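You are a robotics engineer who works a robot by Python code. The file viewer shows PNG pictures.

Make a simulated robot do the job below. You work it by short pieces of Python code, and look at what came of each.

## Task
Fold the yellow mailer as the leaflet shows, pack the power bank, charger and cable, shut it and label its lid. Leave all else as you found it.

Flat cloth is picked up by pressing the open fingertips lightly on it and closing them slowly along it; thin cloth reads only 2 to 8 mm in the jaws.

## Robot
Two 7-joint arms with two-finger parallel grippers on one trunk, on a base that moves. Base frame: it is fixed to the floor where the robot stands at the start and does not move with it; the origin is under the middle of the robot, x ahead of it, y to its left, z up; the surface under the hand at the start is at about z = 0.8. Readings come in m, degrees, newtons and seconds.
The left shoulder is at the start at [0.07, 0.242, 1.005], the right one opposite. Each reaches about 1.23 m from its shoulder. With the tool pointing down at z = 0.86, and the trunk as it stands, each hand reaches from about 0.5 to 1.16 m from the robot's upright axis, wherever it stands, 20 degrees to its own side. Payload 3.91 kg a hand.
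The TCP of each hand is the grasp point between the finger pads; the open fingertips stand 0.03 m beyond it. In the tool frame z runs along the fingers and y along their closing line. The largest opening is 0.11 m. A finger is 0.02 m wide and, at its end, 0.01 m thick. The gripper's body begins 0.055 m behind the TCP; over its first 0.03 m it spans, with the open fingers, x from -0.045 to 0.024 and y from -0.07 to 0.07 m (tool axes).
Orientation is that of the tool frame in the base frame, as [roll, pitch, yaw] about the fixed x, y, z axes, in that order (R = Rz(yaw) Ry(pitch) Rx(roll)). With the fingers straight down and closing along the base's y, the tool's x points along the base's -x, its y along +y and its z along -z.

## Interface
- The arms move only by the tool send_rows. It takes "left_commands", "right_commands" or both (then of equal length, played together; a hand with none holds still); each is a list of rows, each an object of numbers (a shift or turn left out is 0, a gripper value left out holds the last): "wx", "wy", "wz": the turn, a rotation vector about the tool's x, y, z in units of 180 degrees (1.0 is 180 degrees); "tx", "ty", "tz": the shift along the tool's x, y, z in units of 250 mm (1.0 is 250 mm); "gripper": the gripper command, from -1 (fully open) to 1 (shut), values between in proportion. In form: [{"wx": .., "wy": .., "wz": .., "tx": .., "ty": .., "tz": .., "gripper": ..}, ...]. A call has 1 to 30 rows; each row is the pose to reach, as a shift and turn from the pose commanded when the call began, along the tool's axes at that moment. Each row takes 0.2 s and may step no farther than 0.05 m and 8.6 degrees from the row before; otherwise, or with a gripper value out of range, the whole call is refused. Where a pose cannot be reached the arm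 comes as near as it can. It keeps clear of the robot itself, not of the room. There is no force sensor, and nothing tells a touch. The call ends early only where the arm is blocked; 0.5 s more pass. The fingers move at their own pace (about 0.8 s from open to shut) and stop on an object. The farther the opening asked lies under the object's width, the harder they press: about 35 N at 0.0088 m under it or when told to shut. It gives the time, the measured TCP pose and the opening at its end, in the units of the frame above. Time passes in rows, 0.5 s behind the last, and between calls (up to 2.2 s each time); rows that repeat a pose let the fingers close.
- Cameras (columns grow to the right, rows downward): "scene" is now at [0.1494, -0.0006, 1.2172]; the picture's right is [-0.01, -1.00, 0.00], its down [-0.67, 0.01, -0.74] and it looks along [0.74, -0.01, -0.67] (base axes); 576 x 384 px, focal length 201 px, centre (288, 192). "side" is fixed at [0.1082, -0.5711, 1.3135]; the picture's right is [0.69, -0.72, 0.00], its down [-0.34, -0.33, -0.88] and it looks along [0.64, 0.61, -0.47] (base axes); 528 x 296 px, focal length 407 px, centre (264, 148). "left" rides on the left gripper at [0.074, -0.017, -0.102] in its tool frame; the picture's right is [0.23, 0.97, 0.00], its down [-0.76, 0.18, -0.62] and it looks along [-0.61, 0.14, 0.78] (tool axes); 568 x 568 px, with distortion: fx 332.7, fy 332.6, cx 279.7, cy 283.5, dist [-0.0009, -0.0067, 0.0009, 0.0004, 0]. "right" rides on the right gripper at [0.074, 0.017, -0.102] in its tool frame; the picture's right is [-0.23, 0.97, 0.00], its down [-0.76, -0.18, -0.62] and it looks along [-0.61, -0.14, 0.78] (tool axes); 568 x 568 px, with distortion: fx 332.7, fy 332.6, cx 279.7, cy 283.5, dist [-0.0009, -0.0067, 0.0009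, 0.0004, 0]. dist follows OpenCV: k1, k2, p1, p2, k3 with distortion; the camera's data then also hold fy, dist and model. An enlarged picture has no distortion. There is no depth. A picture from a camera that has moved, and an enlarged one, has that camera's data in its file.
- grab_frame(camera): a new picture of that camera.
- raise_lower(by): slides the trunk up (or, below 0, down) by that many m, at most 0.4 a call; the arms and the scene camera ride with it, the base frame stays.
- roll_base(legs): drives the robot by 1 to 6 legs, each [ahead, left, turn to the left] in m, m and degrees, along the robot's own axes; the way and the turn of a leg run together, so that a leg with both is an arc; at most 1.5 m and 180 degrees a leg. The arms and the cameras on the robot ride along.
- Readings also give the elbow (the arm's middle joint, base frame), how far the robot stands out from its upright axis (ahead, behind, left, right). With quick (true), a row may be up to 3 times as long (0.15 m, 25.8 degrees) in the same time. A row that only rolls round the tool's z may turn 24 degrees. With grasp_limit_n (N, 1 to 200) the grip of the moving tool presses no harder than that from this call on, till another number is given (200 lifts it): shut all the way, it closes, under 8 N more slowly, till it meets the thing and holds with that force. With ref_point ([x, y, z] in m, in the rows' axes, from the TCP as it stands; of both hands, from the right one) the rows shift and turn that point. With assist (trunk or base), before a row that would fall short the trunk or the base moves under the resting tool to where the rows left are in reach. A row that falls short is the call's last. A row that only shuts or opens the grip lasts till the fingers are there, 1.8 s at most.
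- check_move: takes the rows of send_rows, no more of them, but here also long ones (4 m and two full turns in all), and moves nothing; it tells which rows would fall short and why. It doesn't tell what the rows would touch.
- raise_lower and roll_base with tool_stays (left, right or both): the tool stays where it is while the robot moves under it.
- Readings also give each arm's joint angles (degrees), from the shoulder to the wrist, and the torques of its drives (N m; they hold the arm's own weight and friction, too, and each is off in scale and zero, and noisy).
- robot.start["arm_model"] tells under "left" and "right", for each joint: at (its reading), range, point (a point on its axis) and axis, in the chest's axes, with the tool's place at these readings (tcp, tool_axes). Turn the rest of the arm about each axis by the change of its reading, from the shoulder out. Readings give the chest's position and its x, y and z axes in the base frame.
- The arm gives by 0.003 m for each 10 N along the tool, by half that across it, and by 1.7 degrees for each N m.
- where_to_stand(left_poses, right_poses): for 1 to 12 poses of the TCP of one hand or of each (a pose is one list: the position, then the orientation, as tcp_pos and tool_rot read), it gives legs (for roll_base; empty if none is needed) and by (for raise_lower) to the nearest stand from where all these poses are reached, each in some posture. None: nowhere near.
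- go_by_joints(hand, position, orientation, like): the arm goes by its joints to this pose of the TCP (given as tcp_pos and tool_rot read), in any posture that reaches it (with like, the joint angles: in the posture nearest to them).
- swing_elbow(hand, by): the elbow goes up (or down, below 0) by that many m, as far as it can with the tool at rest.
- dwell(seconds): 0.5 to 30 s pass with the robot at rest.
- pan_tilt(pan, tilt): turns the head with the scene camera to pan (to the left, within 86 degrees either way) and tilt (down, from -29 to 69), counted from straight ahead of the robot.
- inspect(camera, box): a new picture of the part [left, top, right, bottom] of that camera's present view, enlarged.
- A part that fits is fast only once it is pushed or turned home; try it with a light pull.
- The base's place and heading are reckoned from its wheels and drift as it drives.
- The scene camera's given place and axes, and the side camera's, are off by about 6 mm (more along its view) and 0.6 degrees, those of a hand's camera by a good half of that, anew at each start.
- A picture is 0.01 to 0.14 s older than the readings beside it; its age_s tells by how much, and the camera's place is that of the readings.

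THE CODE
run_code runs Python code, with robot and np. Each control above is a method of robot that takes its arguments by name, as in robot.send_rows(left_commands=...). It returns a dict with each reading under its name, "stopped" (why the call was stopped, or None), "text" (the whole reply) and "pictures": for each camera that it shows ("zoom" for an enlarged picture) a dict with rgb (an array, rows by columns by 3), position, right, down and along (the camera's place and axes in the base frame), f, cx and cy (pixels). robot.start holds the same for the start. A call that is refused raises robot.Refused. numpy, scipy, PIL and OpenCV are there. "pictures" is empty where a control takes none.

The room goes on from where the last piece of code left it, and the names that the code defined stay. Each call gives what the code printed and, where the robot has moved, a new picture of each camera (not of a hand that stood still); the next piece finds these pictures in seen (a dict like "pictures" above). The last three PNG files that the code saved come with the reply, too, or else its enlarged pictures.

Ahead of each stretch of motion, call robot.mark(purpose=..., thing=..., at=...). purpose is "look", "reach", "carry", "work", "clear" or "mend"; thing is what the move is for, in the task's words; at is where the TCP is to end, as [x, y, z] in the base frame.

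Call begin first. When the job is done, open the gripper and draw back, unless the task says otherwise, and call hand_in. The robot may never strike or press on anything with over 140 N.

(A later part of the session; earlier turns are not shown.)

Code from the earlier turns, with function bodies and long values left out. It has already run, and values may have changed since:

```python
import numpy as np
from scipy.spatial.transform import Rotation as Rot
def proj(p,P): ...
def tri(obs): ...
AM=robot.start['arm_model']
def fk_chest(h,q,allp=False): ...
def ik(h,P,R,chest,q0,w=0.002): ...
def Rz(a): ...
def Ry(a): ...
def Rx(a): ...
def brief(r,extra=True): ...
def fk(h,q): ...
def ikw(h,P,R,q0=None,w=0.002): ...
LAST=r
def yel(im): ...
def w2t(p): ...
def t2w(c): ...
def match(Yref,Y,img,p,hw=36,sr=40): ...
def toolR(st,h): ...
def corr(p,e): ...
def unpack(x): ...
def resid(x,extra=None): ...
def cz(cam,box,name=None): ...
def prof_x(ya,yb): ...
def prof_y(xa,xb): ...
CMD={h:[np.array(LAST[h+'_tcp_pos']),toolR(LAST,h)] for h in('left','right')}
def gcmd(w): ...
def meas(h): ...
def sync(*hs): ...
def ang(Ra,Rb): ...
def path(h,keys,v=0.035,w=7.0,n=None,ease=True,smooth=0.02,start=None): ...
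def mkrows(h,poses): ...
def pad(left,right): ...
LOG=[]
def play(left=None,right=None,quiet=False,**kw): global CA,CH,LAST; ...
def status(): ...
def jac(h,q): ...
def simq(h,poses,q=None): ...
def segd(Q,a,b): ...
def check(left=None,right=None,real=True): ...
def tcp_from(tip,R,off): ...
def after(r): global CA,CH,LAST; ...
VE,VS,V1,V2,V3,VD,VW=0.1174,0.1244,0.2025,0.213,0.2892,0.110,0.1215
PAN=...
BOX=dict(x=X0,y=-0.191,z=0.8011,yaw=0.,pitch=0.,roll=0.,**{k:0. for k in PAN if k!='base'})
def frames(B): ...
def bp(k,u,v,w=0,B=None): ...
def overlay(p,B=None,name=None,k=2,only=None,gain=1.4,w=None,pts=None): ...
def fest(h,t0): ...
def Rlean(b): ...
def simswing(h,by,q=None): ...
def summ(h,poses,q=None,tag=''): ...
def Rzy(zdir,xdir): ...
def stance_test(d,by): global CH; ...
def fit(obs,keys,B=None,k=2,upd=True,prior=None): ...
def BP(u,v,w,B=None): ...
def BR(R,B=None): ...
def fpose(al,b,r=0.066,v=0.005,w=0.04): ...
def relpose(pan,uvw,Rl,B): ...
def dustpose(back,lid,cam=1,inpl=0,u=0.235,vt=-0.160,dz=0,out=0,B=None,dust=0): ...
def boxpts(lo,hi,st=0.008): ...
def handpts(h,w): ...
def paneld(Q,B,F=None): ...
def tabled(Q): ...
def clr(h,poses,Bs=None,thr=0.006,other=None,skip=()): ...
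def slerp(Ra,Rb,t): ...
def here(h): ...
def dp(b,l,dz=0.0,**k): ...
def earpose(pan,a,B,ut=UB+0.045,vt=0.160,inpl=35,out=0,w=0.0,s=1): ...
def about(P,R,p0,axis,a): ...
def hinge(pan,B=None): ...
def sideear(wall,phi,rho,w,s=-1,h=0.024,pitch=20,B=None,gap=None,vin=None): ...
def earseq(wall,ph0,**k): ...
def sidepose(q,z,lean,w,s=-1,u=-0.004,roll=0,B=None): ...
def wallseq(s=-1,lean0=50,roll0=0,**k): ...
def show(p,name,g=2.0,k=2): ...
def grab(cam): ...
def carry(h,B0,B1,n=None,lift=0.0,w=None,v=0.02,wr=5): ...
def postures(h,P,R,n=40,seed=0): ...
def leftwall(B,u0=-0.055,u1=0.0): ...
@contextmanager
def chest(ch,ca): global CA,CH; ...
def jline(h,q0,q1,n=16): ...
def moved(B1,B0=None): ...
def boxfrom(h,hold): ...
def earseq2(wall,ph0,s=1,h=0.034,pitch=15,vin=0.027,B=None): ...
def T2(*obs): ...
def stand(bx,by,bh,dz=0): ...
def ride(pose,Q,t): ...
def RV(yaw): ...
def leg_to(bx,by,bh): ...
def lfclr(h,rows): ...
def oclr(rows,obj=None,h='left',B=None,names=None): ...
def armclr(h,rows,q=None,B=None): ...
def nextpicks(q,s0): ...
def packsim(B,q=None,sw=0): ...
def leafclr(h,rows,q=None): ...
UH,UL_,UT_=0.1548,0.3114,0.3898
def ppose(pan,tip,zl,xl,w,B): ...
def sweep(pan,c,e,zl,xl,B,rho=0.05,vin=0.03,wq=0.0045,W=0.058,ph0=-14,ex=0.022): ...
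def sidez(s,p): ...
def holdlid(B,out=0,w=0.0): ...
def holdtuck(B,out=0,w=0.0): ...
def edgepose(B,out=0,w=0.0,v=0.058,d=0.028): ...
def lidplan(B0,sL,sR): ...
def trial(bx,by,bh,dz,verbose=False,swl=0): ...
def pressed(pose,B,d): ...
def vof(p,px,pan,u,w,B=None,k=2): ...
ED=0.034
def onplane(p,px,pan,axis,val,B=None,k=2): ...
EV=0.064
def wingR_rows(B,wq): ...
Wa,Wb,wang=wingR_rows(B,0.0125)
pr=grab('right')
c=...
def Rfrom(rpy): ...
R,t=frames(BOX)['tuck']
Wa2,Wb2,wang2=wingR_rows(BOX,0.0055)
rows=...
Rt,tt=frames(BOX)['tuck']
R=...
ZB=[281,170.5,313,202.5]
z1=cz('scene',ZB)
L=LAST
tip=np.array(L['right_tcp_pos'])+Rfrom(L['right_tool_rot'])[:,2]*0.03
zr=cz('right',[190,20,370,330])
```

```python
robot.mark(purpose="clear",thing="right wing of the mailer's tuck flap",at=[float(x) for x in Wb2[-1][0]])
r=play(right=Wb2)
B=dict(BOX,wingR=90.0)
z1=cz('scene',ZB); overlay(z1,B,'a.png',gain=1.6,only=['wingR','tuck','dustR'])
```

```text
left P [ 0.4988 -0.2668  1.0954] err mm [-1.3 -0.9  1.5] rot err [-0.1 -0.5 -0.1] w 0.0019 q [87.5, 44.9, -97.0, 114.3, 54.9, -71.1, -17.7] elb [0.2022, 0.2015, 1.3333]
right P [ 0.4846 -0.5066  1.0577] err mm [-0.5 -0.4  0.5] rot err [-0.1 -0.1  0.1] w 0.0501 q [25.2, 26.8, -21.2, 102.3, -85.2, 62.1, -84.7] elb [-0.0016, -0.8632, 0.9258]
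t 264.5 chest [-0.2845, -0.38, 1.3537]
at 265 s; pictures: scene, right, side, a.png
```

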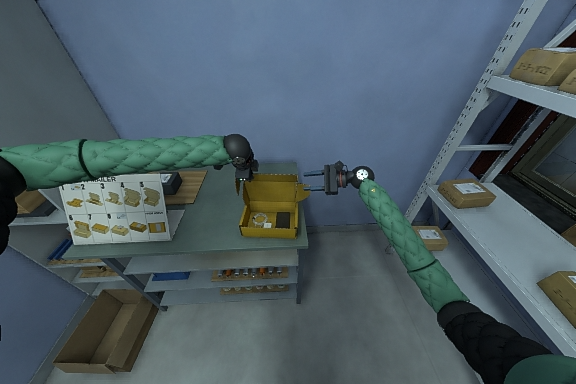

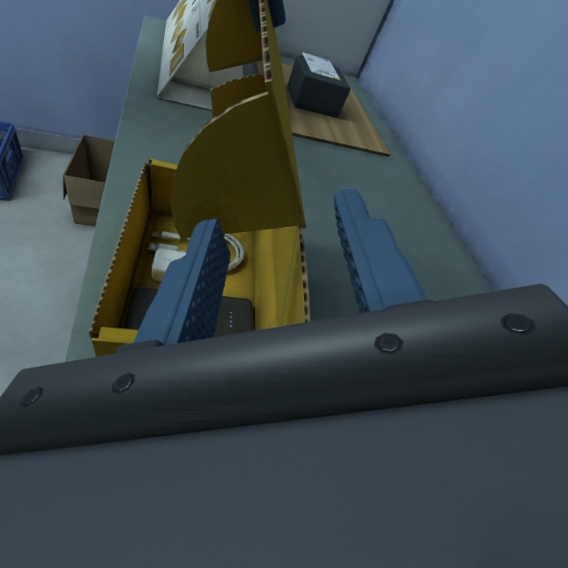

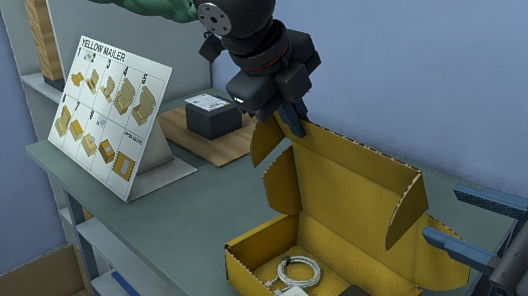

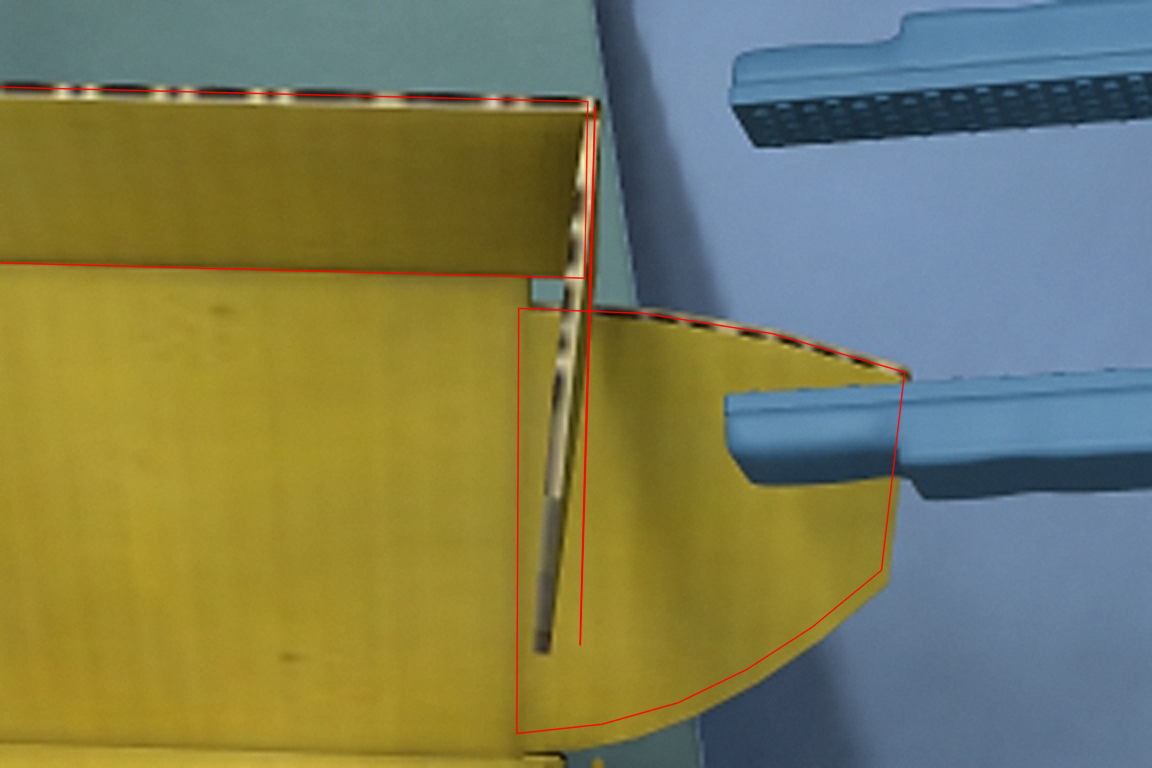

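```python
print(vof(z1,(542,650),'tuck',0.3193,0.0705,B), vof(z1,(592,112),'tuck',0.3853,0.0,B))
BOX['wingR']=94.3
Da,Db,dang=sweep('lid',[UH+0.10,-VD-0.001,0],[0,-1,0],sidez(-1,15),[1,0,0],BOX,rho=0.047,vin=0.03,ph0=-20,W=0.056,wq=0.0055)
Rl,tl=frames(BOX)['lid']
loc=lambda r,R_=None,t_=None: np.round((Rl if R_ is None else R_).T@(r[0]+r[1][:,2]*0.03-(tl if t_ is None else t_)),4)
print('now',loc((CMD['right'][0],CMD['right'][1])))
for r_ in Da+Db: print(loc(r_),r_[2])
k1=ppose('lid',[0.327,-0.158,-0.046],sidez(-1,15),[1,0,0],0.056,BOX)
k2=ppose('lid',[0.29,-0.158,-0.052],sidez(-1,15),[1,0,0],0.056,BOX)
pre=path('right',[k1,k2,Da[0]],v=0.026,smooth=0.006)
rowsD=pre+Da[1:]
for r_ in pre: print('pre',loc(r_))
Bs=[dict(BOX,dustR=0.0)]*len(pre)+[dict(BOX,dustR=a) for a in dang[1:]]
clr('right',rowsD+Db,Bs,thr=0.006,other=[(CMD['left'][0],CMD['left'][1],0.002)])
sq=simq('right',rowsD+Db); print(np.round(sq[-1][0]),max(e for q,e in sq))
```

```text
(np.float64(-116.23), array([-0.3,  1. ])) (np.float64(-122.19), array([-0.4,  0.9]))
now [ 0.3358 -0.1475  0.0164]
[ 0.2548 -0.1552 -0.0491] 0.056
[ 0.2548 -0.1579 -0.0353] 0.056
[ 0.2548 -0.1565 -0.0212] 0.056
[ 0.2548 -0.151  -0.0083] 0.056
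[ 0.2548 -0.1418  0.0025] 0.056
[ 0.2548 -0.1299  0.01  ] 0.056
[ 0.2548 -0.1163  0.0137] 0.056
[ 0.2548 -0.1026  0.0111] 0.056
[ 0.2548 -0.0916  0.0036] 0.056
[ 0.2548 -0.085   0.009 ] 0.04
[ 0.2548 -0.081   0.006 ] 0.022
[ 0.2548 -0.081   0.0023] 0.009
[ 0.2548 -0.081   0.0012] 0.0055
[ 0.2548 -0.081   0.0012] 0.0055
[ 0.2548 -0.081   0.0012] 0.0055
[ 0.2548 -0.083   0.0055] 0.025
[ 0.2548 -0.095   0.008 ] 0.04
[ 0.2548 -0.114   0.009 ] 0.05
[ 0.2548 -0.133   0.009 ] 0.05
pre [ 0.3342 -0.1493  0.0059]
pre [ 0.3301 -0.1524 -0.0128]
pre [ 0.3239 -0.1558 -0.0334]
pre [ 0.3074 -0.157  -0.0441]
pre [ 0.2857 -0.1568 -0.0484]
pre [ 0.2658 -0.1559 -0.0495]
pre [ 0.2548 -0.1552 -0.0491]
right 3 f-:dustR 6
right 5 f-:dustR 5
right 6 f-:dustR 5
right 7 f-:dustR -1
right 8 f-:dustR -1
right 9 f-:dustR -0
right 10 f-:dustR 0
right 11 f-:dustR 2
right 12 f-:dustR 3
right 13 f-:dustR 1
right 14 f-:dustR -0
right 16 f+:lid 4; f+:dustR 4; f-:dustR 4
right 17 f+:lid 1; f+:dustR 1; f-:lid 6; f-:dustR 1
right 18 f+:lid 0; f+:dustR 0; f-:lid 3; f-:dustR 1
right 19 f+:lid 0; f+:dustR 0; f-:lid 3; f-:dustR 1
right 20 f+:lid 0; f+:dustR 0; f-:lid 3; f-:dustR 1
right 21 f+:lid 6; f+:dustR 6; f-:dustR -0
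right 22 f-:dustR -1
right 23 f-:dustR 1
[ 27.  24. -24.  90. -82.  65. -79.] 0.00014570883236993465
at 265 s; pictures: none, as the robot has not moved
```

```python
robot.mark(purpose="reach",thing="right dust flap of the mailer's lid",at=[float(x) for x in pre[-1][0]])
r=play(right=pre,quiet=True)
robot.mark(purpose="work",thing="right dust flap of the mailer's lid (fold it in)",at=[float(x) for x in Da[-1][0]])
r=play(right=Da[1:]); 
z2=cz('scene',[278,176,310,208]); show(z2,'b.png',g=1.6,k=2)
robot.mark(purpose="clear",thing="right dust flap of the mailer's lid",at=[float(x) for x in Db[-1][0]])
r=play(right=Db)
B=dict(BOX,dustR=93.0)
z1=cz('scene',[276,172,316,212]); overlay(z1,B,'a.png',gain=1.6,only=['wingR','tuck','dustR'])
```

```text
left P [ 0.5002 -0.2655  1.0947] err mm [0.1 0.4 0.8] rot err [ 0.1 -0.6  0.2] w 0.0019 q [87.5, 44.9, -97.1, 114.4, 54.6, -71.4, -17.4] elb [0.2036, 0.2025, 1.3325]
right P [ 0.5281 -0.4436  0.9826] err mm [-0.7  0.5 -0.6] rot err [-0.1  0.2  0.2] w 0.007 q [28.9, 20.7, -26.7, 90.2, -85.5, 63.5, -77.1] elb [0.0358, -0.8104, 0.922]
t 269.2 chest [-0.2837, -0.3783, 1.354]
left P [ 0.4999 -0.2658  1.0947] err mm [-0.2  0.1  0.8] rot err [-0.1 -0.6  0.2] w 0.0019 q [87.5, 44.9, -97.1, 114.4, 54.7, -71.3, -17.5] elb [0.2036, 0.2025, 1.3325]
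right P [ 0.5155 -0.4939  0.9819] err mm [-0.1  1.1  0.7] rot err [-0.3 -0.2 -0.1] w 0.0505 q [26.9, 24.3, -24.5, 92.0, -82.7, 64.8, -78.6] elb [0.0129, -0.8412, 0.9255]
t 270.5 chest [-0.2834, -0.3801, 1.3525]
at 270 s; pictures: scene, right, side, b.png, a.png
```

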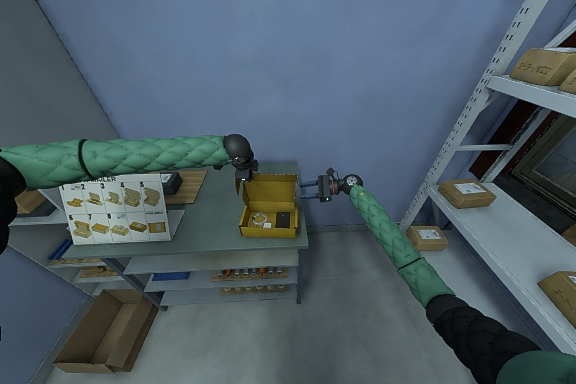

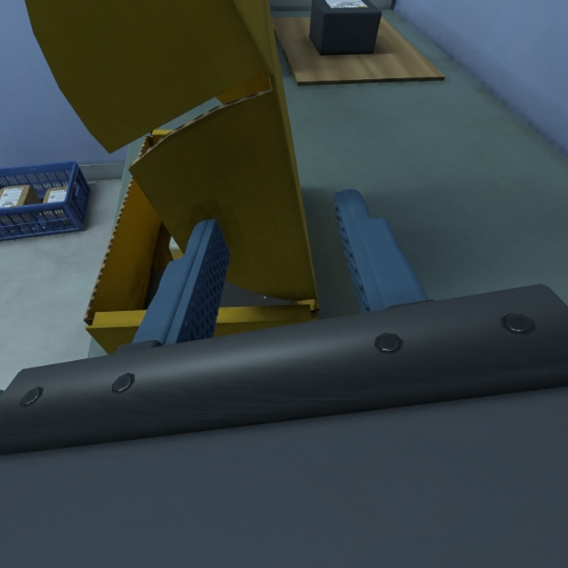

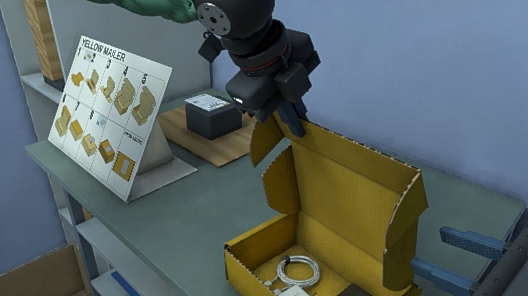

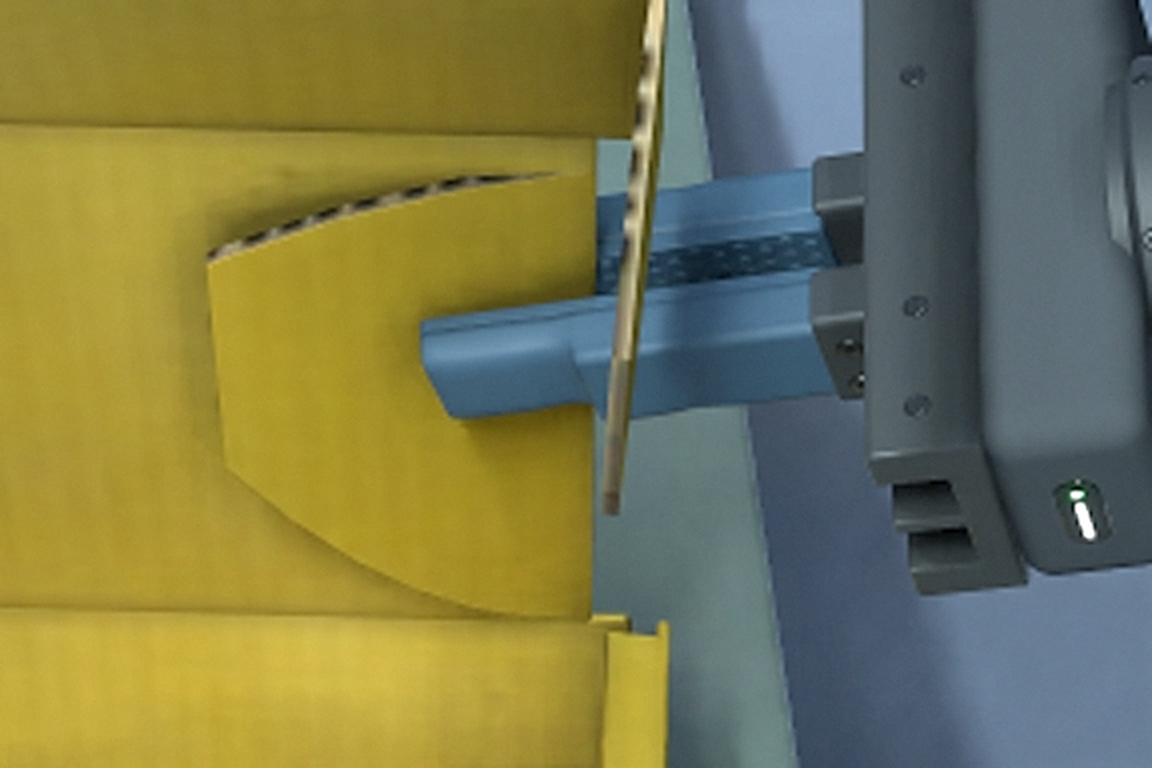

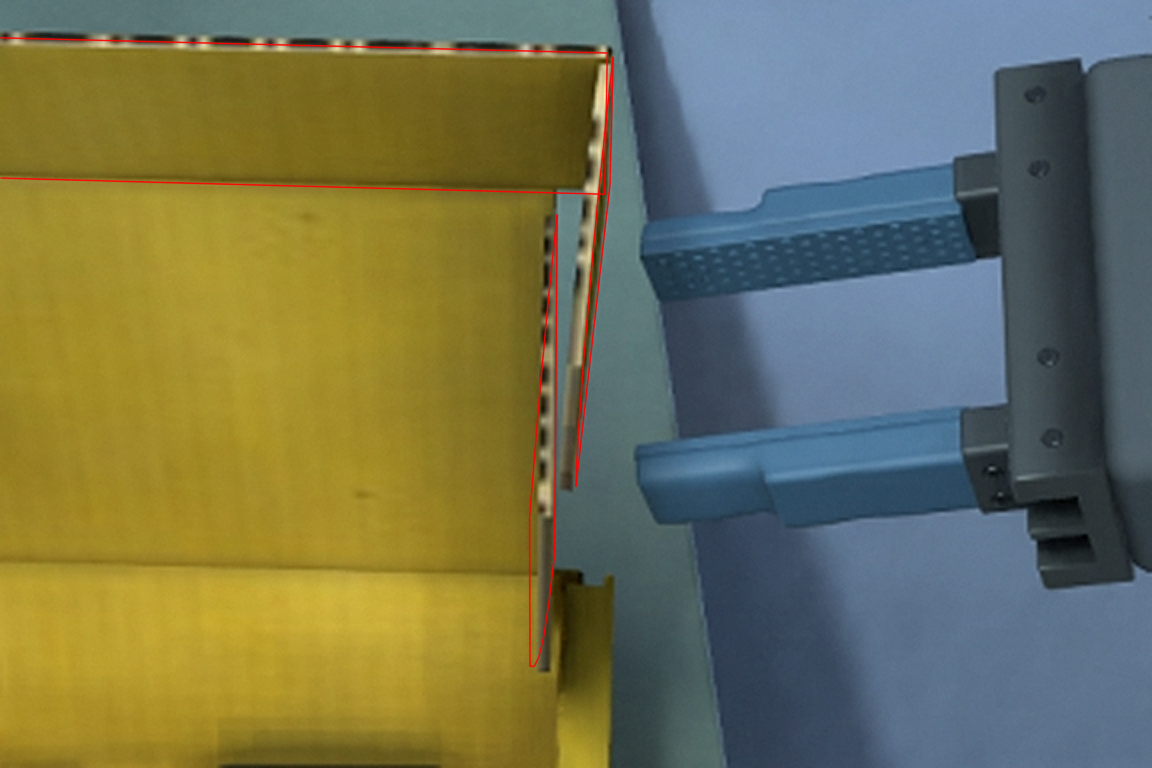

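```python
BOX['dustR']=90.2
for k in ['front','fearR','outR','brgR','innR','back']: print(k,PAN[k][0],PAN[k][1],np.round(PAN[k][2],4).tolist())
Rb,tb=frames(BOX)['base']; inb=lambda P,B=None: frames(B or BOX)['base'][0].T@(np.asarray(P)-frames(B or BOX)['base'][1])
for k in ['front','fearR','outR','brgR','innR']:
    print(k,[np.round(inb(bp(k,a,b))*1000,1).tolist() for a,b in PAN[k][2]])
for al in (40,30,25,20,15,10,6,3,0):
    for t in (8,12,20):
        B=dict(BOX,back=89.7,lid=90.3-al,tuck=t)
        print(al,t,'tip',np.round(inb(bp('wingR',0.3193,-0.192,0,B))*1000,1),'root',np.round(inb(bp('wingR',0.3148,-0.1215,0,B))*1000,1),'edge',np.round(inb(bp('tuck',UT_,0,0,B))*1000,1)[[0,2]])
print(AM['right']['range']); print(LAST['stands out'])
```

```text
front base ((-0.0768, 0), (0, 1)) [[-0.1528, -0.1174], [-0.0768, -0.1174], [-0.0768, 0.1174], [-0.1528, 0.1174]]
fearR front ((0, -0.1174), (-1, 0)) [[-0.0795, -0.1174], [-0.0795, -0.186], [-0.0837, -0.1903], [-0.1367, -0.1903], [-0.1492, -0.165], [-0.1527, -0.1174]]
outR base ((0, -0.1244), (-1, 0)) [[-0.078, -0.1244], [-0.078, -0.2025], [0.0786, -0.2025], [0.0786, -0.1244]]
brgR outR ((0, -0.2025), (-1, 0)) [[-0.0737, -0.2025], [-0.0737, -0.213], [0.0743, -0.213], [0.0743, -0.2025]]
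innR brgR ((0, -0.213), (-1, 0)) [[-0.0737, -0.213], [-0.0707, -0.2892], [-0.0547, -0.2892], [-0.0527, -0.2922], [-0.0277, -0.2922], [-0.0257, -0.2892], [0.0263, -0.2892], [0.0283, -0.2922], [0.0533, -0.2922], [0.0553, -0.2892], [0.0713, -0.2892], [0.0743, -0.213]]
back base ((0.0768, 0), (0, -1)) [[0.0768, -0.1174], [0.1548, -0.1174], [0.1548, 0.1174], [0.0768, 0.1174]]
front [[-81.1, -117.4, 75.9], [-76.8, -117.4, 0.0], [-76.8, 117.4, 0.0], [-81.1, 117.4, 75.9]]
fearR [[-77.0, -117.4, 2.7], [-8.5, -119.5, 6.6], [-4.4, -119.6, 11.0], [-7.4, -119.6, 63.9], [-33.4, -118.9, 75.0], [-81.1, -117.4, 75.8]]
outR [[-78.0, -124.4, 0.0], [-78.0, -124.4, 78.1], [78.6, -124.4, 78.1], [78.6, -124.4, 0.0]]
brgR [[-73.7, -124.4, 78.1], [-73.7, -113.9, 78.1], [74.3, -113.9, 78.1], [74.3, -124.4, 78.1]]
innR [[-73.7, -113.9, 78.1], [-70.7, -113.9, 1.9], [-54.7, -113.9, 1.9], [-52.7, -113.9, -1.1], [-27.7, -113.9, -1.1], [-25.7, -113.9, 1.9], [26.3, -113.9, 1.9], [28.3, -113.9, -1.1], [53.3, -113.9, -1.1], [55.3, -113.9, 1.9], [71.3, -113.9, 1.9], [74.3, -113.9, 78.1]]
40 8 tip [ -86.7 -116.2  123.2] root [ -45.6 -121.5  180.5] edge [-109.2  220.2]
40 12 tip [ -82.7 -116.2  120.3] root [ -45.8 -121.5  180.3] edge [-112.   215.5]
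40 20 tip [ -74.2 -116.2  115.3] root [ -45.9 -121.5  179.8] edge [-116.4  205.5]
30 8 tip [ -92.1 -116.2   94.1] root [ -61.6 -121.5  157.6] edge [-131.1  185.7]
30 12 tip [ -87.6 -116.2   91.9] root [ -61.6 -121.5  157.3] edge [-133.   180.5]
30 20 tip [ -78.4 -116.2   88.4] root [ -61.8 -121.5  156.9] edge [-135.6  169.9]
25 8 tip [ -92.8 -116.2   79.3] root [ -68.  -121.5  145.2] edge [-139.7  167.1]
25 12 tip [ -88.2 -116.2   77.5] root [ -68.  -121.5  144.9] edge [-141.1  161.8]
25 20 tip [ -78.7 -116.2   74.8] root [ -68.1 -121.5  144.5] edge [-142.8  151. ]
20 8 tip [ -92.3 -116.2   64.4] root [ -73.3 -121.5  132.3] edge [-146.6  147.9]
20 12 tip [ -87.6 -116.2   63. ] root [ -73.3 -121.5  132. ] edge [-147.6  142.5]
20 20 tip [ -77.8 -116.2   61.3] root [ -73.3 -121.5  131.6] edge [-148.3  131.6]
15 8 tip [ -90.5 -116.2   49.7] root [ -77.4 -121.5  118.9] edge [-151.9  128.1]
15 12 tip [ -85.6 -116.2   48.7] root [ -77.5 -121.5  118.7] edge [-152.3  122.6]
15 20 tip [ -75.8 -116.2   47.8] root [ -77.4 -121.5  118.2] edge [-152.2  111.7]
10 8 tip [ -87.4 -116.2   35.2] root [ -80.4 -121.5  105.3] edge [-155.4  107.9]
10 12 tip [ -82.5 -116.2   34.7] root [ -80.4 -121.5  105.1] edge [-155.4  102.5]
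10 20 tip [ -72.6 -116.2   34.6] root [ -80.4 -121.5  104.6] edge [-154.2   91.6]
6 8 tip [ -84.  -116.2   23.8] root [ -81.9 -121.5   94.2] edge [-156.9   91.6]
6 12 tip [ -79.  -116.2   23.6] root [ -81.9 -121.5   94. ] edge [-156.5   86.2]
6 20 tip [ -69.2 -116.2   24.2] root [ -81.8 -121.5   93.5] edge [-154.6   75.4]
3 8 tip [ -80.9 -116.2   15.5] root [ -82.6 -121.5   85.9] edge [-157.3   79.4]
3 12 tip [ -76.  -116.2   15.5] root [ -82.5 -121.5   85.7] edge [-156.6   73.9]
3 20 tip [ -66.2 -116.2   16.7] root [ -82.4 -121.5   85.2] edge [-154.2   63.3]
0 8 tip [ -77.4 -116.2    7.3] root [ -82.8 -121.5   77.5] edge [-157.    67.1]
0 12 tip [ -72.5 -116.2    7.6] root [ -82.7 -121.5   77.3] edge [-156.1   61.7]
0 20 tip [ -62.8 -116.2    9.2] root [ -82.6 -121.5   76.8] edge [-153.1   51.2]
[[-66.0, 170.0], [-23.0, 147.0], [-147.0, 147.0], [2.0, 144.0], [-164.0, 164.0], [-115.0, 115.0], [-172.0, 172.0]]
[0.866, 0.27, 0.682, 0.544]
at 270 s; pictures: none, as the robot has not moved
```

```python
def closeB(al,t,bk=89.5,B0=None): return dict(B0 or BOX,back=bk,lid=180-bk-al,tuck=t)
def lhold(B): return pressed(edgepose(B,0,0.0,EV,ED),B,0.0012)
print(np.round(lhold(BOX)[0]-CMD['left'][0],4), ang(lhold(BOX)[1],CMD['left'][1]))
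def guide(B,vface,w=0.034,pit=8,du=0.033,n=0.043,backoff=0.0):
    "inner finger's pad at v=vface"
    p=inb(bp('tuck',UL_+du,0,n,B),B); z=np.array([np.cos(np.radians(pit)),0,-np.sin(np.radians(pit))])
    return ppose('base',np.array([p[0],vface-w/2,p[2]])-z*backoff,z,[0,0,1],w,B)
al0=180-BOX['back']-BOX['lid']; print(al0)
N=14; s=np.cumsum(np.r_[.45,.85,np.ones(N-4),.85,.45]); s/=s[-1]
Bs1=[closeB(al0+(28-al0)*a,16+(10-16)*min(1,a*1.3),BOX['back']+(89.5-BOX['back'])*min(1,a*1.5)) for a in s]
L1=[lhold(B) for B in Bs1]
Bs2=[closeB(a,10) for a in (26,22,18,15,14)]; L2=[lhold(B) for B in Bs2]
Bs3=[closeB(a,t) for a,t in ((12,10),(8,10),(4,10.5),(1,11.5),(0,13),(0,18),(0,24),(0,30))]; L3=[lhold(B) for B in Bs3]
q=summ('left',L1); q=summ('left',L2,q); q=summ('left',L3[:5],q); q=summ('left',L3[5:],q)
for pit in (0,8,15):
    G0=guide(Bs2[-1],-0.108,pit=pit); Gpre=guide(Bs2[-1],-0.112,pit=pit,backoff=0.02)
    mid=ppose('base',[-0.06,-0.19,0.11],[np.cos(np.radians(45))*.96,np.sin(np.radians(45))*.96,-0.26],[0,0,1],0.04,BOX)
    R1=path('right',[mid,Gpre],v=0.03,w=7,smooth=0.03)
    q=summ('right',R1+[G0]+[guide(B,-0.119,pit=pit) for B in Bs3[:5]],tag=str(pit))
clr('left',L1+L2+L3,Bs1+Bs2+Bs3,thr=0.006,skip=('f:tuck',))
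print(np.round(L3[-1][0],3))
```

```text
[0. 0. 0.] 0.0
75.74932869881246
 left 14 end [  66.   50. -107.  128.  -20.  -77.   13.] margin [ 83.  68.  40.  14. 110.  38. 155.] err 0.0 elb [0.14 0.24 1.19] leaf 0.328 maxstep 7.0
 left 5 end [  59.   48. -110.  122.  -42.  -82.   21.] margin [105.  71.  37.  16. 122.  33. 151.] err 0.0 elb [0.12 0.23 1.14] leaf 0.319 maxstep 7.0
 left 5 end [  53.   43. -112.  110.  -63.  -89.   30.] margin [112.  66.  35.  23. 101.  26. 142.] err 0.0 elb [0.12 0.19 1.09] leaf 0.285 maxstep 6.0
 left 3 end [  50.   38. -113.   99.  -78.  -99.   36.] margin [116.  61.  34.  37.  86.  16. 136.] err 0.0 elb [0.13 0.16 1.06] leaf 0.259 maxstep 5.0
0 right 21 end [ -15.   -5.  -19.  107.  -87.  -21. -103.] margin [ 43.   2. 123.  25.   2.  53.  56.] err 0.048 elb [-0.33 -0.56  0.82] leaf 0.509 maxstep 83.0
8 right 21 end [ -19.  -20.   -1.  108. -162.    6.  -37.] margin [ 42.   3. 123.  24.   2.  53.  95.] err 0.115 elb [-0.36 -0.44  0.86] leaf 0.561 maxstep 18.0
15 right 21 end [ -19.  -17.    3.  109. -158.   12.  -38.] margin [ 42.   6. 123.  23.   6.  53.  95.] err 0.183 elb [-0.36 -0.46  0.85] leaf 0.581 maxstep 21.0
[ 0.354 -0.25   0.842]
at 270 s; pictures: none, as the robot has not moved
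```

```python
def guide(B,vface,w=0.034,pit=8,du=0.033,n=0.043,backoff=0.0,psi=0):
    p=inb(bp('tuck',UL_+du,0,n,B),B); cp,sp=np.cos(np.radians(pit)),np.sin(np.radians(pit)); c_,s_=np.cos(np.radians(psi)),np.sin(np.radians(psi))
    z=np.array([cp*c_,cp*s_,-sp]); inn=np.array([-s_,c_,0])
    return ppose('base',np.array([p[0],vface,p[2]])-inn*w/2-z*backoff,z,[0,0,1],w,B)
for psi in (0,15,30,45):
    G0=guide(Bs3[4],-0.119,psi=psi)
    print(psi,np.round(G0[0],3))
    Gpre=guide(Bs2[-1],-0.112,backoff=0.02,psi=psi)
    a=np.radians((90+psi)/2); mid=ppose('base',[-0.06,-0.19,0.11],[np.cos(a)*.96,np.sin(a)*.96,-0.26],[0,0,1],0.04,BOX)
    R1=path('right',[mid,Gpre],v=0.03,w=7,smooth=0.03)
    q=summ('right',R1+[guide(B,-0.119,psi=psi) for B in Bs3[:5]],tag=str(psi))
```

```text
0 [ 0.343 -0.45   0.834]
0 right 20 end [ -19.  -20.   -1.  108. -162.    6.  -37.] margin [ 42.   3. 123.  24.   2.  53.  95.] err 0.112 elb [-0.36 -0.44  0.86] leaf 0.561 maxstep 18.0
15 [ 0.347 -0.457  0.834]
15 right 18 end [ -16.  -14.   -7.  112. -161.   17.  -35.] margin [ 46.   6. 123.  24.   1.  53.  95.] err 0.0 elb [-0.34 -0.49  0.84] leaf 0.539 maxstep 11.0
30 [ 0.354 -0.464  0.834]
30 right 16 end [ -11.    4.  -15.  111. -148.   20.  -31.] margin [ 52.  25. 123.  25.  13.  52.  95.] err 0.0 elb [-0.3  -0.66  0.82] leaf 0.56 maxstep 11.0
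45 [ 0.362 -0.468  0.834]
45 right 15 end [  -5.   18.  -22.  109. -121.   21.  -44.] margin [ 58.  39. 123.  28.  37.  52.  95.] err 0.0 elb [-0.25 -0.78  0.83] leaf 0.576 maxstep 9.0
at 270 s; pictures: none, as the robot has not moved
```

```python
for by in (0.08,0.14,0.2,0.26,0.32):
    q0=simswing('right',by); print('by',by,np.round(q0),np.round(fk('right',q0)[2][3],2))
    for psi in (0,12):
        Gpre=guide(Bs2[-1],-0.112,backoff=0.02,psi=psi)
        a=np.radians((90+psi)/2); mid=ppose('base',[-0.06,-0.19,0.11],[np.cos(a)*.96,np.sin(a)*.96,-0.26],[0,0,1],0.04,BOX)
        R1=path('right',[mid,Gpre],v=0.03,w=7,smooth=0.03)
        q=summ('right',R1+[guide(B,-0.119,psi=psi) for B in Bs3[:5]],q0,tag='   '+str(psi))
```

```text
by 0.08 [ 36.  36. -43.  92. -67.  51. -83.] [ 0.05 -0.93  1.  ]
   0 right 20 end [ -19.  -21.   -0.  108. -160.    6.  -41.] margin [42.  2. 95. 24.  4. 67. 91.] err 0.103 elb [-0.35 -0.42  0.87] leaf 0.561 maxstep 27.0
   12 right 19 end [ -17.  -18.   -5.  112. -161.   16.  -39.] margin [45.  1. 97. 24.  1. 67. 91.] err 0.0 elb [-0.34 -0.45  0.85] leaf 0.535 maxstep 25.0
by 0.14 [ 44.  41. -58.  92. -54.  42. -89.] [ 0.07 -0.97  1.06]
   0 right 20 end [  51.   32. -106.  110.  -37.  -93.  -71.] margin [100.  55.  34.  24.  97.  18.  84.] err 0.0 elb [ 0.13 -0.89  1.04] leaf 0.515 maxstep 24.0
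   12 right 19 end [  50.   37. -104.  112.  -43.  -78.  -72.] margin [105.  60.  39.  24.  98.  33.  84.] err 0.0 elb [ 0.1  -0.93  1.05] leaf 0.535 maxstep 23.0
by 0.2 [ 54.  45. -72.  92. -40.  36. -99.] [ 0.1  -0.99  1.12]
   0 right 20 end [ 32.  33. -83. 110. -47. -81. -84.] margin [ 98.  56.  60.  24. 117.  30.  74.] err 0.0 elb [ 0.01 -0.9   0.95] leaf 0.515 maxstep 10.0
   12 right 19 end [ 31.  38. -82. 112. -49. -67. -83.] margin [ 97.  61.  62.  24. 115.  45.  74.] err 0.0 elb [-0.   -0.94  0.97] leaf 0.535 maxstep 9.0
by 0.26 [  65.   46.  -88.   92.  -22.   32. -111.] [ 0.12 -1.    1.18]
   0 right 20 end [ 11.  27. -57. 110. -56. -65. -97.] margin [ 76.  50.  60.  24. 108.  46.  61.] err 0.0 elb [-0.12 -0.84  0.87] leaf 0.515 maxstep 8.0
   12 right 19 end [ 10.  31. -55. 112. -53. -50. -98.] margin [ 75.  54.  60.  24. 111.  60.  61.] err 0.0 elb [-0.14 -0.88  0.88] leaf 0.535 maxstep 7.0
by 0.32 [  75.   45. -103.   92.   -2.   30. -126.] [ 0.15 -1.    1.24]
   0 right 20 end [  -8.    8.  -31.  110.  -63.  -40. -115.] margin [ 57.  31.  45.  24. 101.  71.  37.] err 0.0 elb [-0.28 -0.68  0.82] leaf 0.515 maxstep 11.0
   12 right 19 end [  -8.   12.  -29.  112.  -49.  -29. -124.] margin [ 57.  35.  45.  24. 115.  80.  37.] err 0.0 elb [-0.28 -0.72  0.82] leaf 0.535 maxstep 10.0
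at 270 s; pictures: none, as the robot has not moved
```

```python
N=20; s=np.cumsum(np.r_[.45,.85,np.ones(N-4),.85,.45]); s/=s[-1]
AL1=17
Bs1=[closeB(al0+(AL1-al0)*a,16+(10-16)*min(1,a*1.5),BOX['back']+(89.5-BOX['back'])*min(1,a*1.8)) for a in s]
L1=[lhold(B) for B in Bs1]
Gpre=guide(closeB(14,10),-0.108,backoff=0.0,psi=0,w=0.036)
a=np.radians(50); mid=ppose('base',[-0.075,-0.215,0.115],[np.cos(a)*.96,np.sin(a)*.96,-0.26],[0,0,1],0.04,BOX)
a=np.radians(12); mid2=ppose('base',[-0.165,-0.145,0.062],[np.cos(a)*.98,np.sin(a)*.98,-0.16],[0,0,1],0.036,BOX)
R1=path('right',[mid,mid2,Gpre],n=N,v=0.03,w=7,smooth=0.012)
clr('right',R1,Bs1,thr=0.012,other=L1)
clr('left',L1,Bs1,thr=0.006,skip=('f:tuck',))
for r_ in R1: print(np.round(inb(r_[0]+r_[1][:,2]*0.03)*1000))
print(max(np.linalg.norm(R1[i+1][0]-R1[i][0]) for i in range(N-1)), max(ang(R1[i+1][1],R1[i][1]) for i in range(N-1)))
q0=simswing('right',0.23); summ('right',R1,q0); summ('left',L1)
```

```text
right 17 f-:wingR 11
right 18 f-:wingR 5
right 19 f-:wingR 8
[  41. -137.  170.]
[  28. -145.  164.]
[  14. -155.  157.]
[  -1. -164.  150.]
[ -16. -174.  143.]
[ -30. -184.  136.]
[ -45. -194.  129.]
[ -60. -202.  122.]
[ -73. -205.  115.]
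[ -86. -203.  108.]
[ -98. -195.  101.]
[-110. -186.   94.]
[-121. -177.   87.]
[-133. -168.   80.]
[-144. -159.   74.]
[-149. -150.   69.]
[-146. -142.   68.]
[-134. -135.   70.]
[-119. -129.   73.]
[-110. -126.   75.]
0.020248885504349834 5.107535982191116
 right 20 end [ 17.  29. -63. 115. -52. -72. -99.] margin [ 82.  52.  67.  22. 112.  43.  68.] err 0.0 elb [-0.08 -0.86  0.89] leaf 0.512 maxstep 7.0
 left 20 end [  60.   48. -109.  124.  -38.  -81.   19.] margin [ 83.  68.  38.  14. 110.  34. 153.] err 0.0 elb [0.13 0.23 1.15] leaf 0.324 maxstep 6.0
at 270 s; pictures: none, as the robot has not moved
```

```python
N=22; s=np.cumsum(np.r_[.45,.85,np.ones(N-4),.85,.45]); s/=s[-1]
AL1=10
Bs1=[closeB(al0+(AL1-al0)*a,16+(9.5-16)*min(1,a*1.5),BOX['back']+(89.5-BOX['back'])*min(1,a*1.8)) for a in s]
L1=[lhold(B) for B in Bs1]
def gpose(u,vface,z,w=0.036,pit=8,psi=0,B=None):
    cp,sp=np.cos(np.radians(pit)),np.sin(np.radians(pit)); c_,s_=np.cos(np.radians(psi)),np.sin(np.radians(psi))
    return ppose('base',np.array([u,vface,z])-np.array([-s_,c_,0])*w/2,[cp*c_,cp*s_,-sp],[0,0,1],w,B or BOX)
G1=gpose(-0.098,-0.106,0.047)
R1=path('right',[gpose(-0.055,-0.165,0.098,0.044,13,52),gpose(-0.108,-0.135,0.052,0.038,9,14),G1],n=N-3,smooth=0.008); R1+= [G1]*3
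clr('right',R1,Bs1,thr=0.012,other=L1)
clr('left',L1,Bs1,thr=0.006,skip=('f:tuck',))
for r_,B in zip(R1,Bs1): print(np.round(inb(r_[0]+r_[1][:,2]*0.03)*1000),round(180-B['back']-B['lid'],1))
print(max(np.linalg.norm(R1[i+1][0]-R1[i][0]) for i in range(N-1)), max(ang(R1[i+1][1],R1[i][1]) for i in range(N-1)))
summ('right',R1,q0); summ('left',L1)
robot.mark(purpose="reach",thing="right wing of the mailer's tuck flap (elbow up, to guide it from the front)",at=[float(x) for x in G1[0]])
r=robot.swing_elbow(hand='right',by=0.23); after(r); status()
summ('right',R1)
print(robot.check_move(left_commands=mkrows('left',L1),right_commands=mkrows('right',R1))['text'])
```

```text
right 17 f-:wingR 10
right 18 f-:wingR 9
right 19 f-:wingR 9
right 20 f-:wingR 9
right 21 f-:wingR 9
[  42. -135.  168.] 74.3
[  33. -140.  160.] 71.6
[  22. -146.  151.] 68.4
[  11. -151.  141.] 65.2
[   0. -157.  131.] 62.0
[ -11. -163.  122.] 58.8
[ -22. -169.  112.] 55.6
[ -33. -172.  103.] 52.4
[ -42. -173.   95.] 49.3
[ -51. -172.   88.] 46.1
[ -60. -168.   81.] 42.9
[ -69. -165.   75.] 39.7
[ -78. -162.   69.] 36.5
[ -87. -158.   63.] 33.3
[ -94. -153.   57.] 30.1
[ -98. -147.   53.] 26.9
[ -99. -138.   50.] 23.7
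[ -99. -129.   48.] 20.5
[ -98. -124.   47.] 17.3
[ -98. -124.   47.] 14.1
[ -98. -124.   47.] 11.4
[ -98. -124.   47.] 10.0
0.017230117662298254 5.258118759933209
 right 22 end [  11.   25.  -56.  111.  -55.  -65. -100.] margin [ 77.  48.  67.  28. 109.  50.  68.] err 0.0 elb [-0.12 -0.83  0.86] leaf 0.505 maxstep 6.0
 left 22 end [  57.   47. -111.  120.  -48.  -83.   23.] margin [ 83.  68.  36.  14. 110.  32. 149.] err 0.0 elb [0.12 0.22 1.13] leaf 0.312 maxstep 6.0
left P [ 0.5002 -0.2668  1.0949] err mm [ 0.1 -0.9  1. ] rot err [-0.1 -0.4  0.2] w 0.0019 q [87.6, 45.0, -97.0, 114.5, 54.9, -71.3, -17.6] elb [0.2036, 0.2025, 1.3325]
right P [ 0.5145 -0.4947  0.9825] err mm [-1.1  0.3  1.3] rot err [-0.2 -0.2 -0.1] w 0.0505 q [59.6, 45.5, -80.7, 92.1, -30.5, 33.7, -104.9] elb [0.1053, -0.9974, 1.1535]
t 272.9 chest [-0.2825, -0.3805, 1.354]
 right 22 end [  10.   25.  -55.  111.  -56.  -64. -101.] margin [ 76.  48.  67.  28. 108.  51.  67.] err 0.0 elb [-0.13 -0.83  0.86] leaf 0.505 maxstep 6.0
every row is in reach
at 273 s; pictures: scene, side
```

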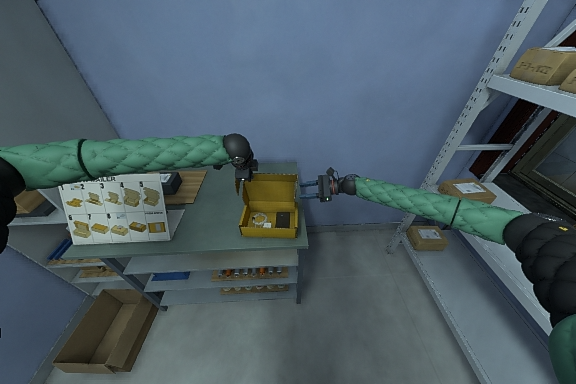

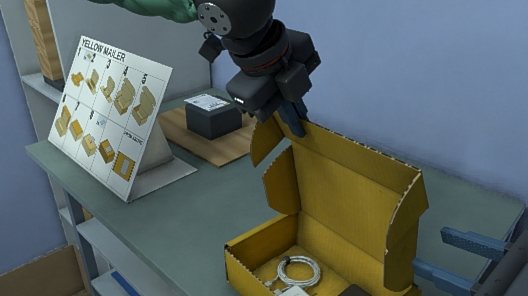

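```python
robot.mark(purpose="work",thing="lid of the yellow mailer (shut it, dust flaps inside)",at=[float(x) for x in L1[-1][0]])
r=play(left=L1,right=R1)
BOX.update(Bs1[-1])
pl=grab('left'); pr=grab('right'); ps=grab('scene')
overlay(pl,BOX,'a.png',gain=1.5,only=['wingL','tuck','lid','front','outL','brgL'])
overlay(pr,BOX,'b.png',gain=1.5,only=['wingR','tuck','lid','front','outR','brgR'])
cc=proj(ps,BP(-0.08,-0.12,0.05)); print(cc)
z1=cz('scene',[cc[0]-16,cc[1]-16,cc[0]+16,cc[1]+16]); show(z1,'c.png',g=1.6,k=2)
```

```text
left P [ 0.3449 -0.2501  0.9058] err mm [-1.3 -1.1 -0.9] rot err [-0.1 -0.3 -0.3] w 0.0019 q [57.3, 46.8, -110.7, 120.2, -48.3, -83.4, 23.0] elb [0.1194, 0.2219, 1.1304]
right P [ 0.3491 -0.4384  0.8522] err mm [ 1.3 -0.1 -0.1] rot err [-0.  -0.2 -0. ] w 0.0357 q [10.2, 24.9, -55.1, 111.7, -55.9, -64.2, -100.6] elb [-0.1334, -0.8287, 0.8584]
t 278.3 chest [-0.2867, -0.3785, 1.3533]
[295.82   231.4714]
at 278 s; pictures: scene, right, left, side, a.png, b.png, c.png
```

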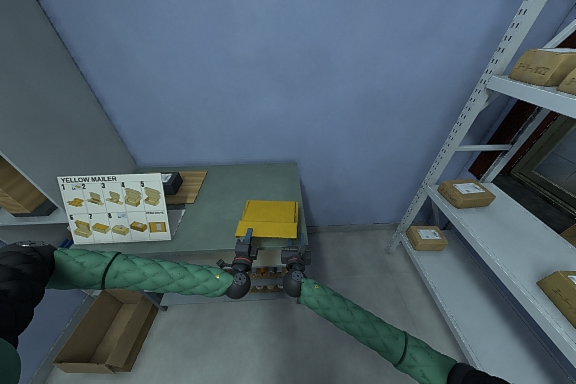

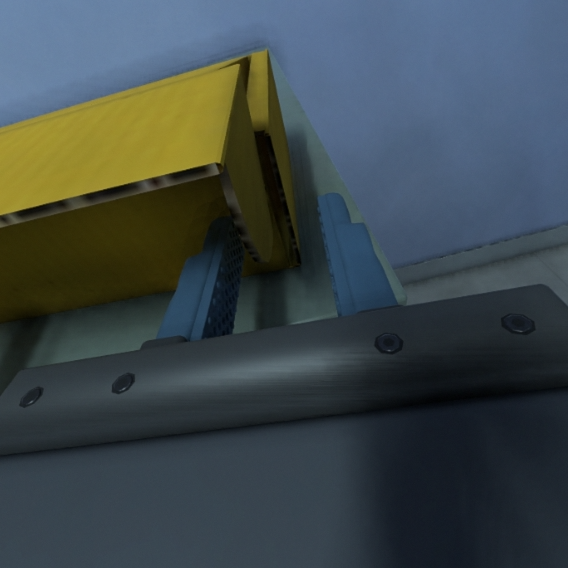

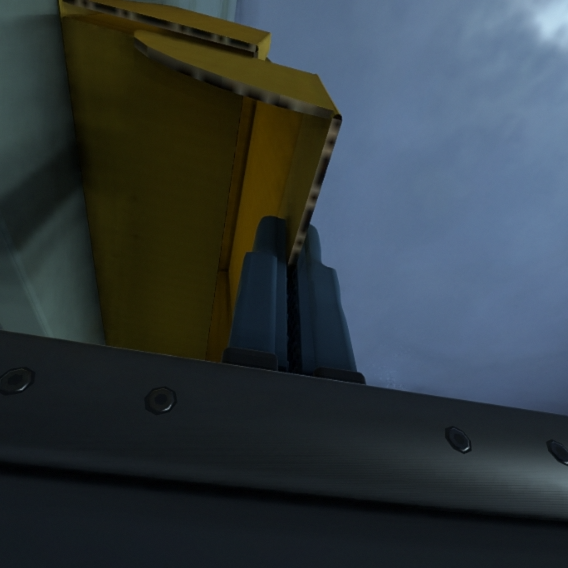

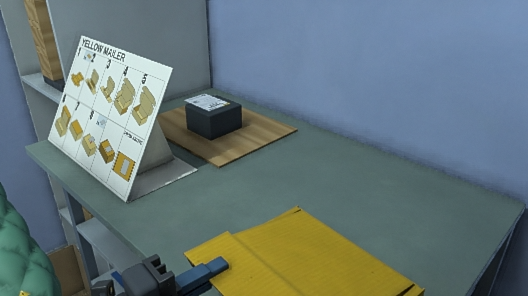

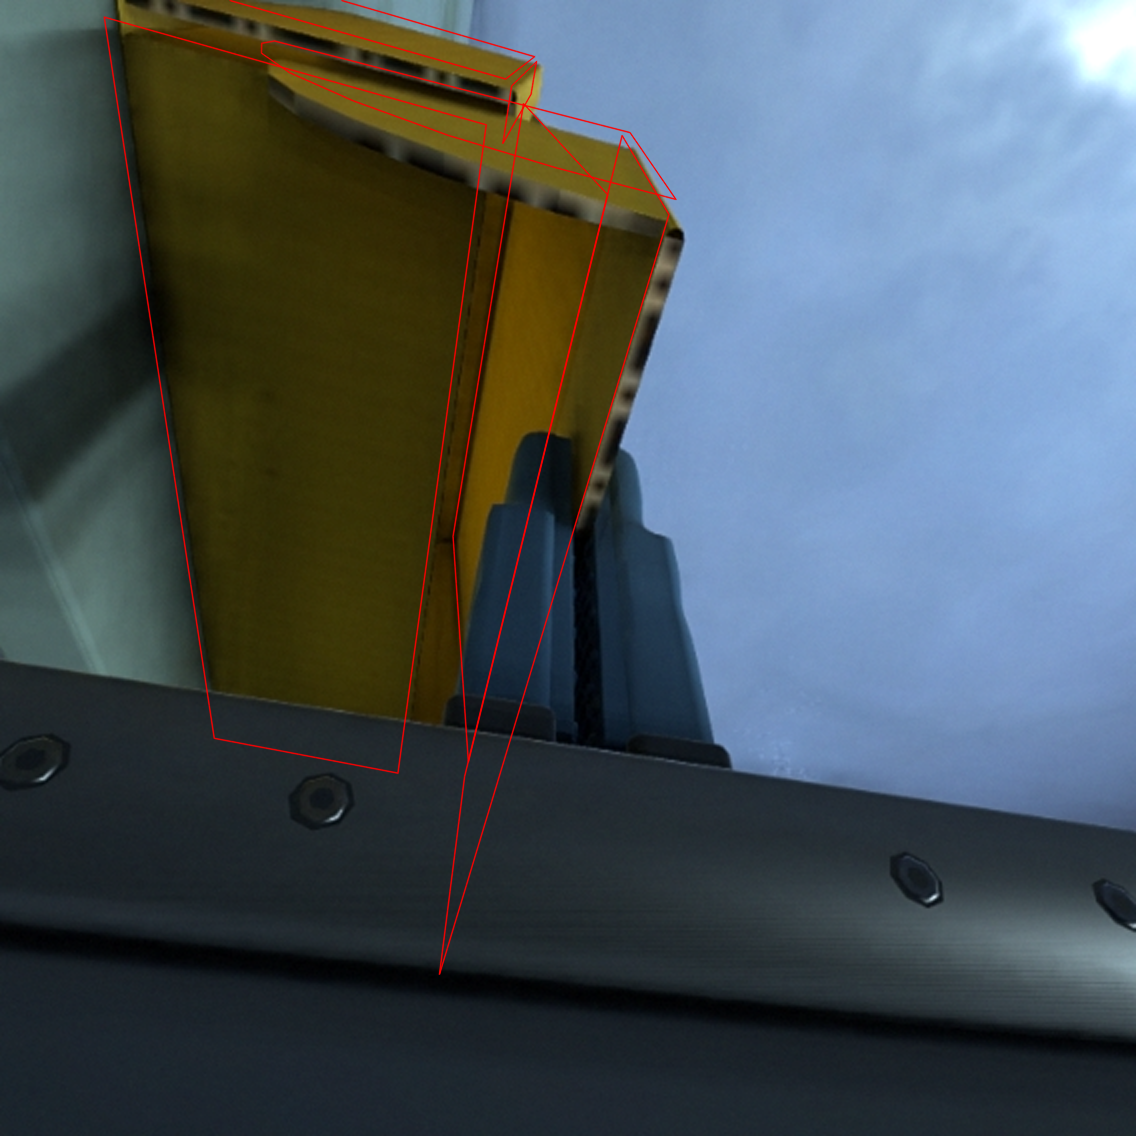

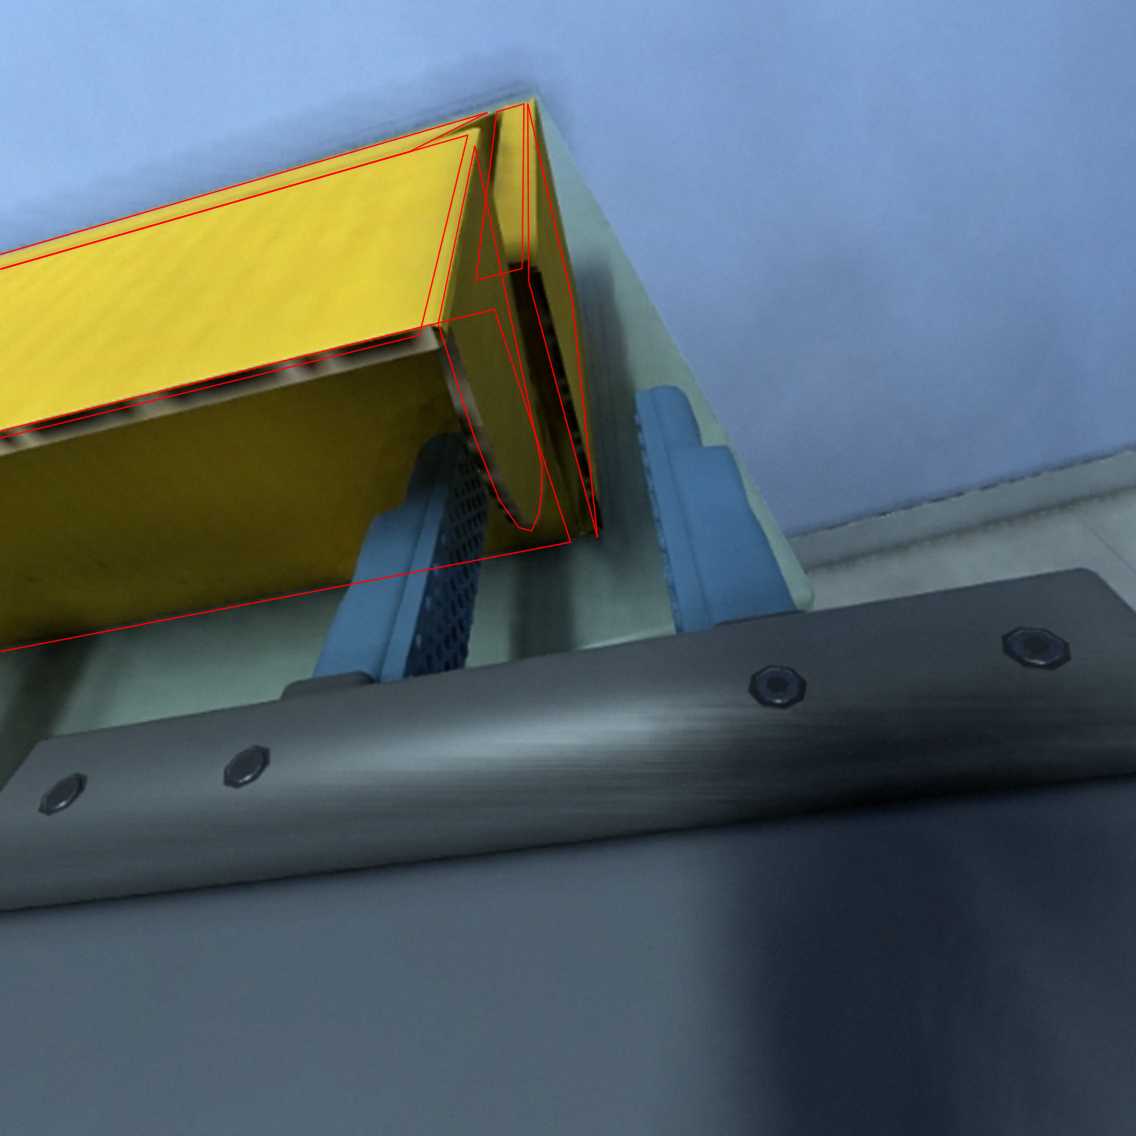

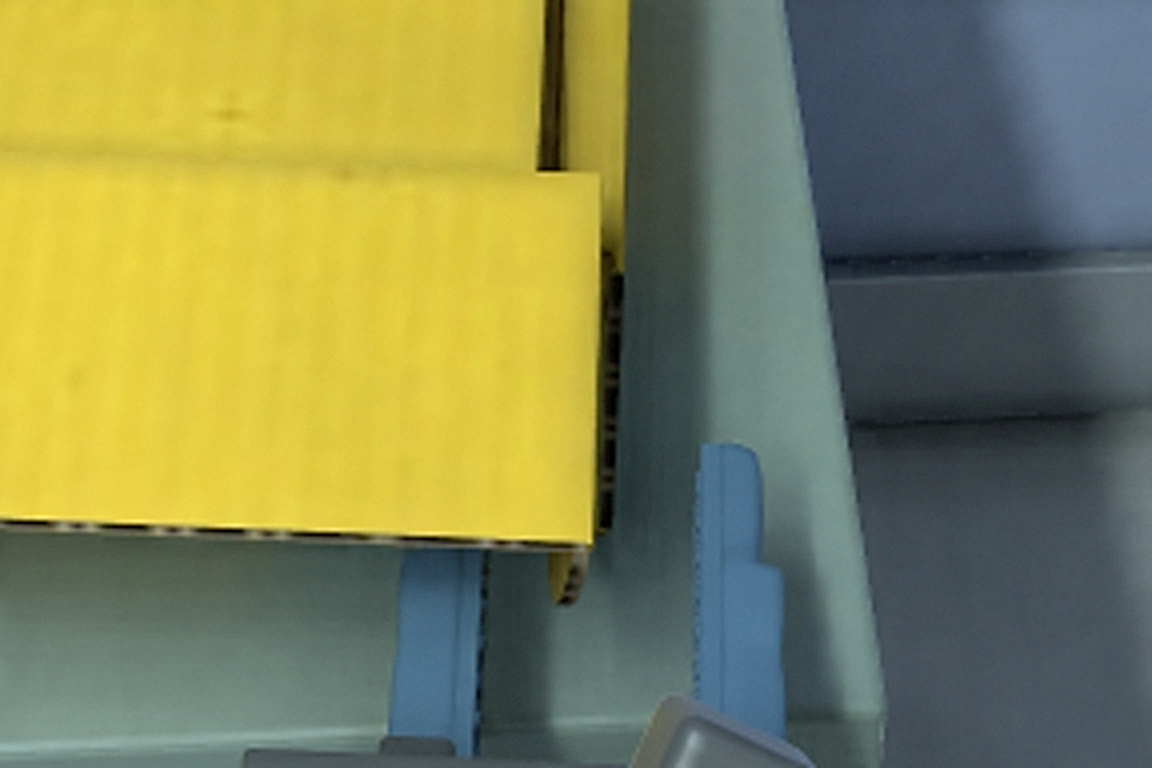

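```python
zr=cz('right',[190,110,350,290]); show(zr,'a.png',g=3.2,k=2)
zl=cz('left',[40,0,290,130]); show(zl,'b.png',g=3.0,k=2)
print(inb(pr['position']),inb(pl['position']))
```

```text
[-0.2203 -0.1409  0.1364] [-0.2458  0.1356  0.0885]
at 278 s; pictures: a.png, b.png
```

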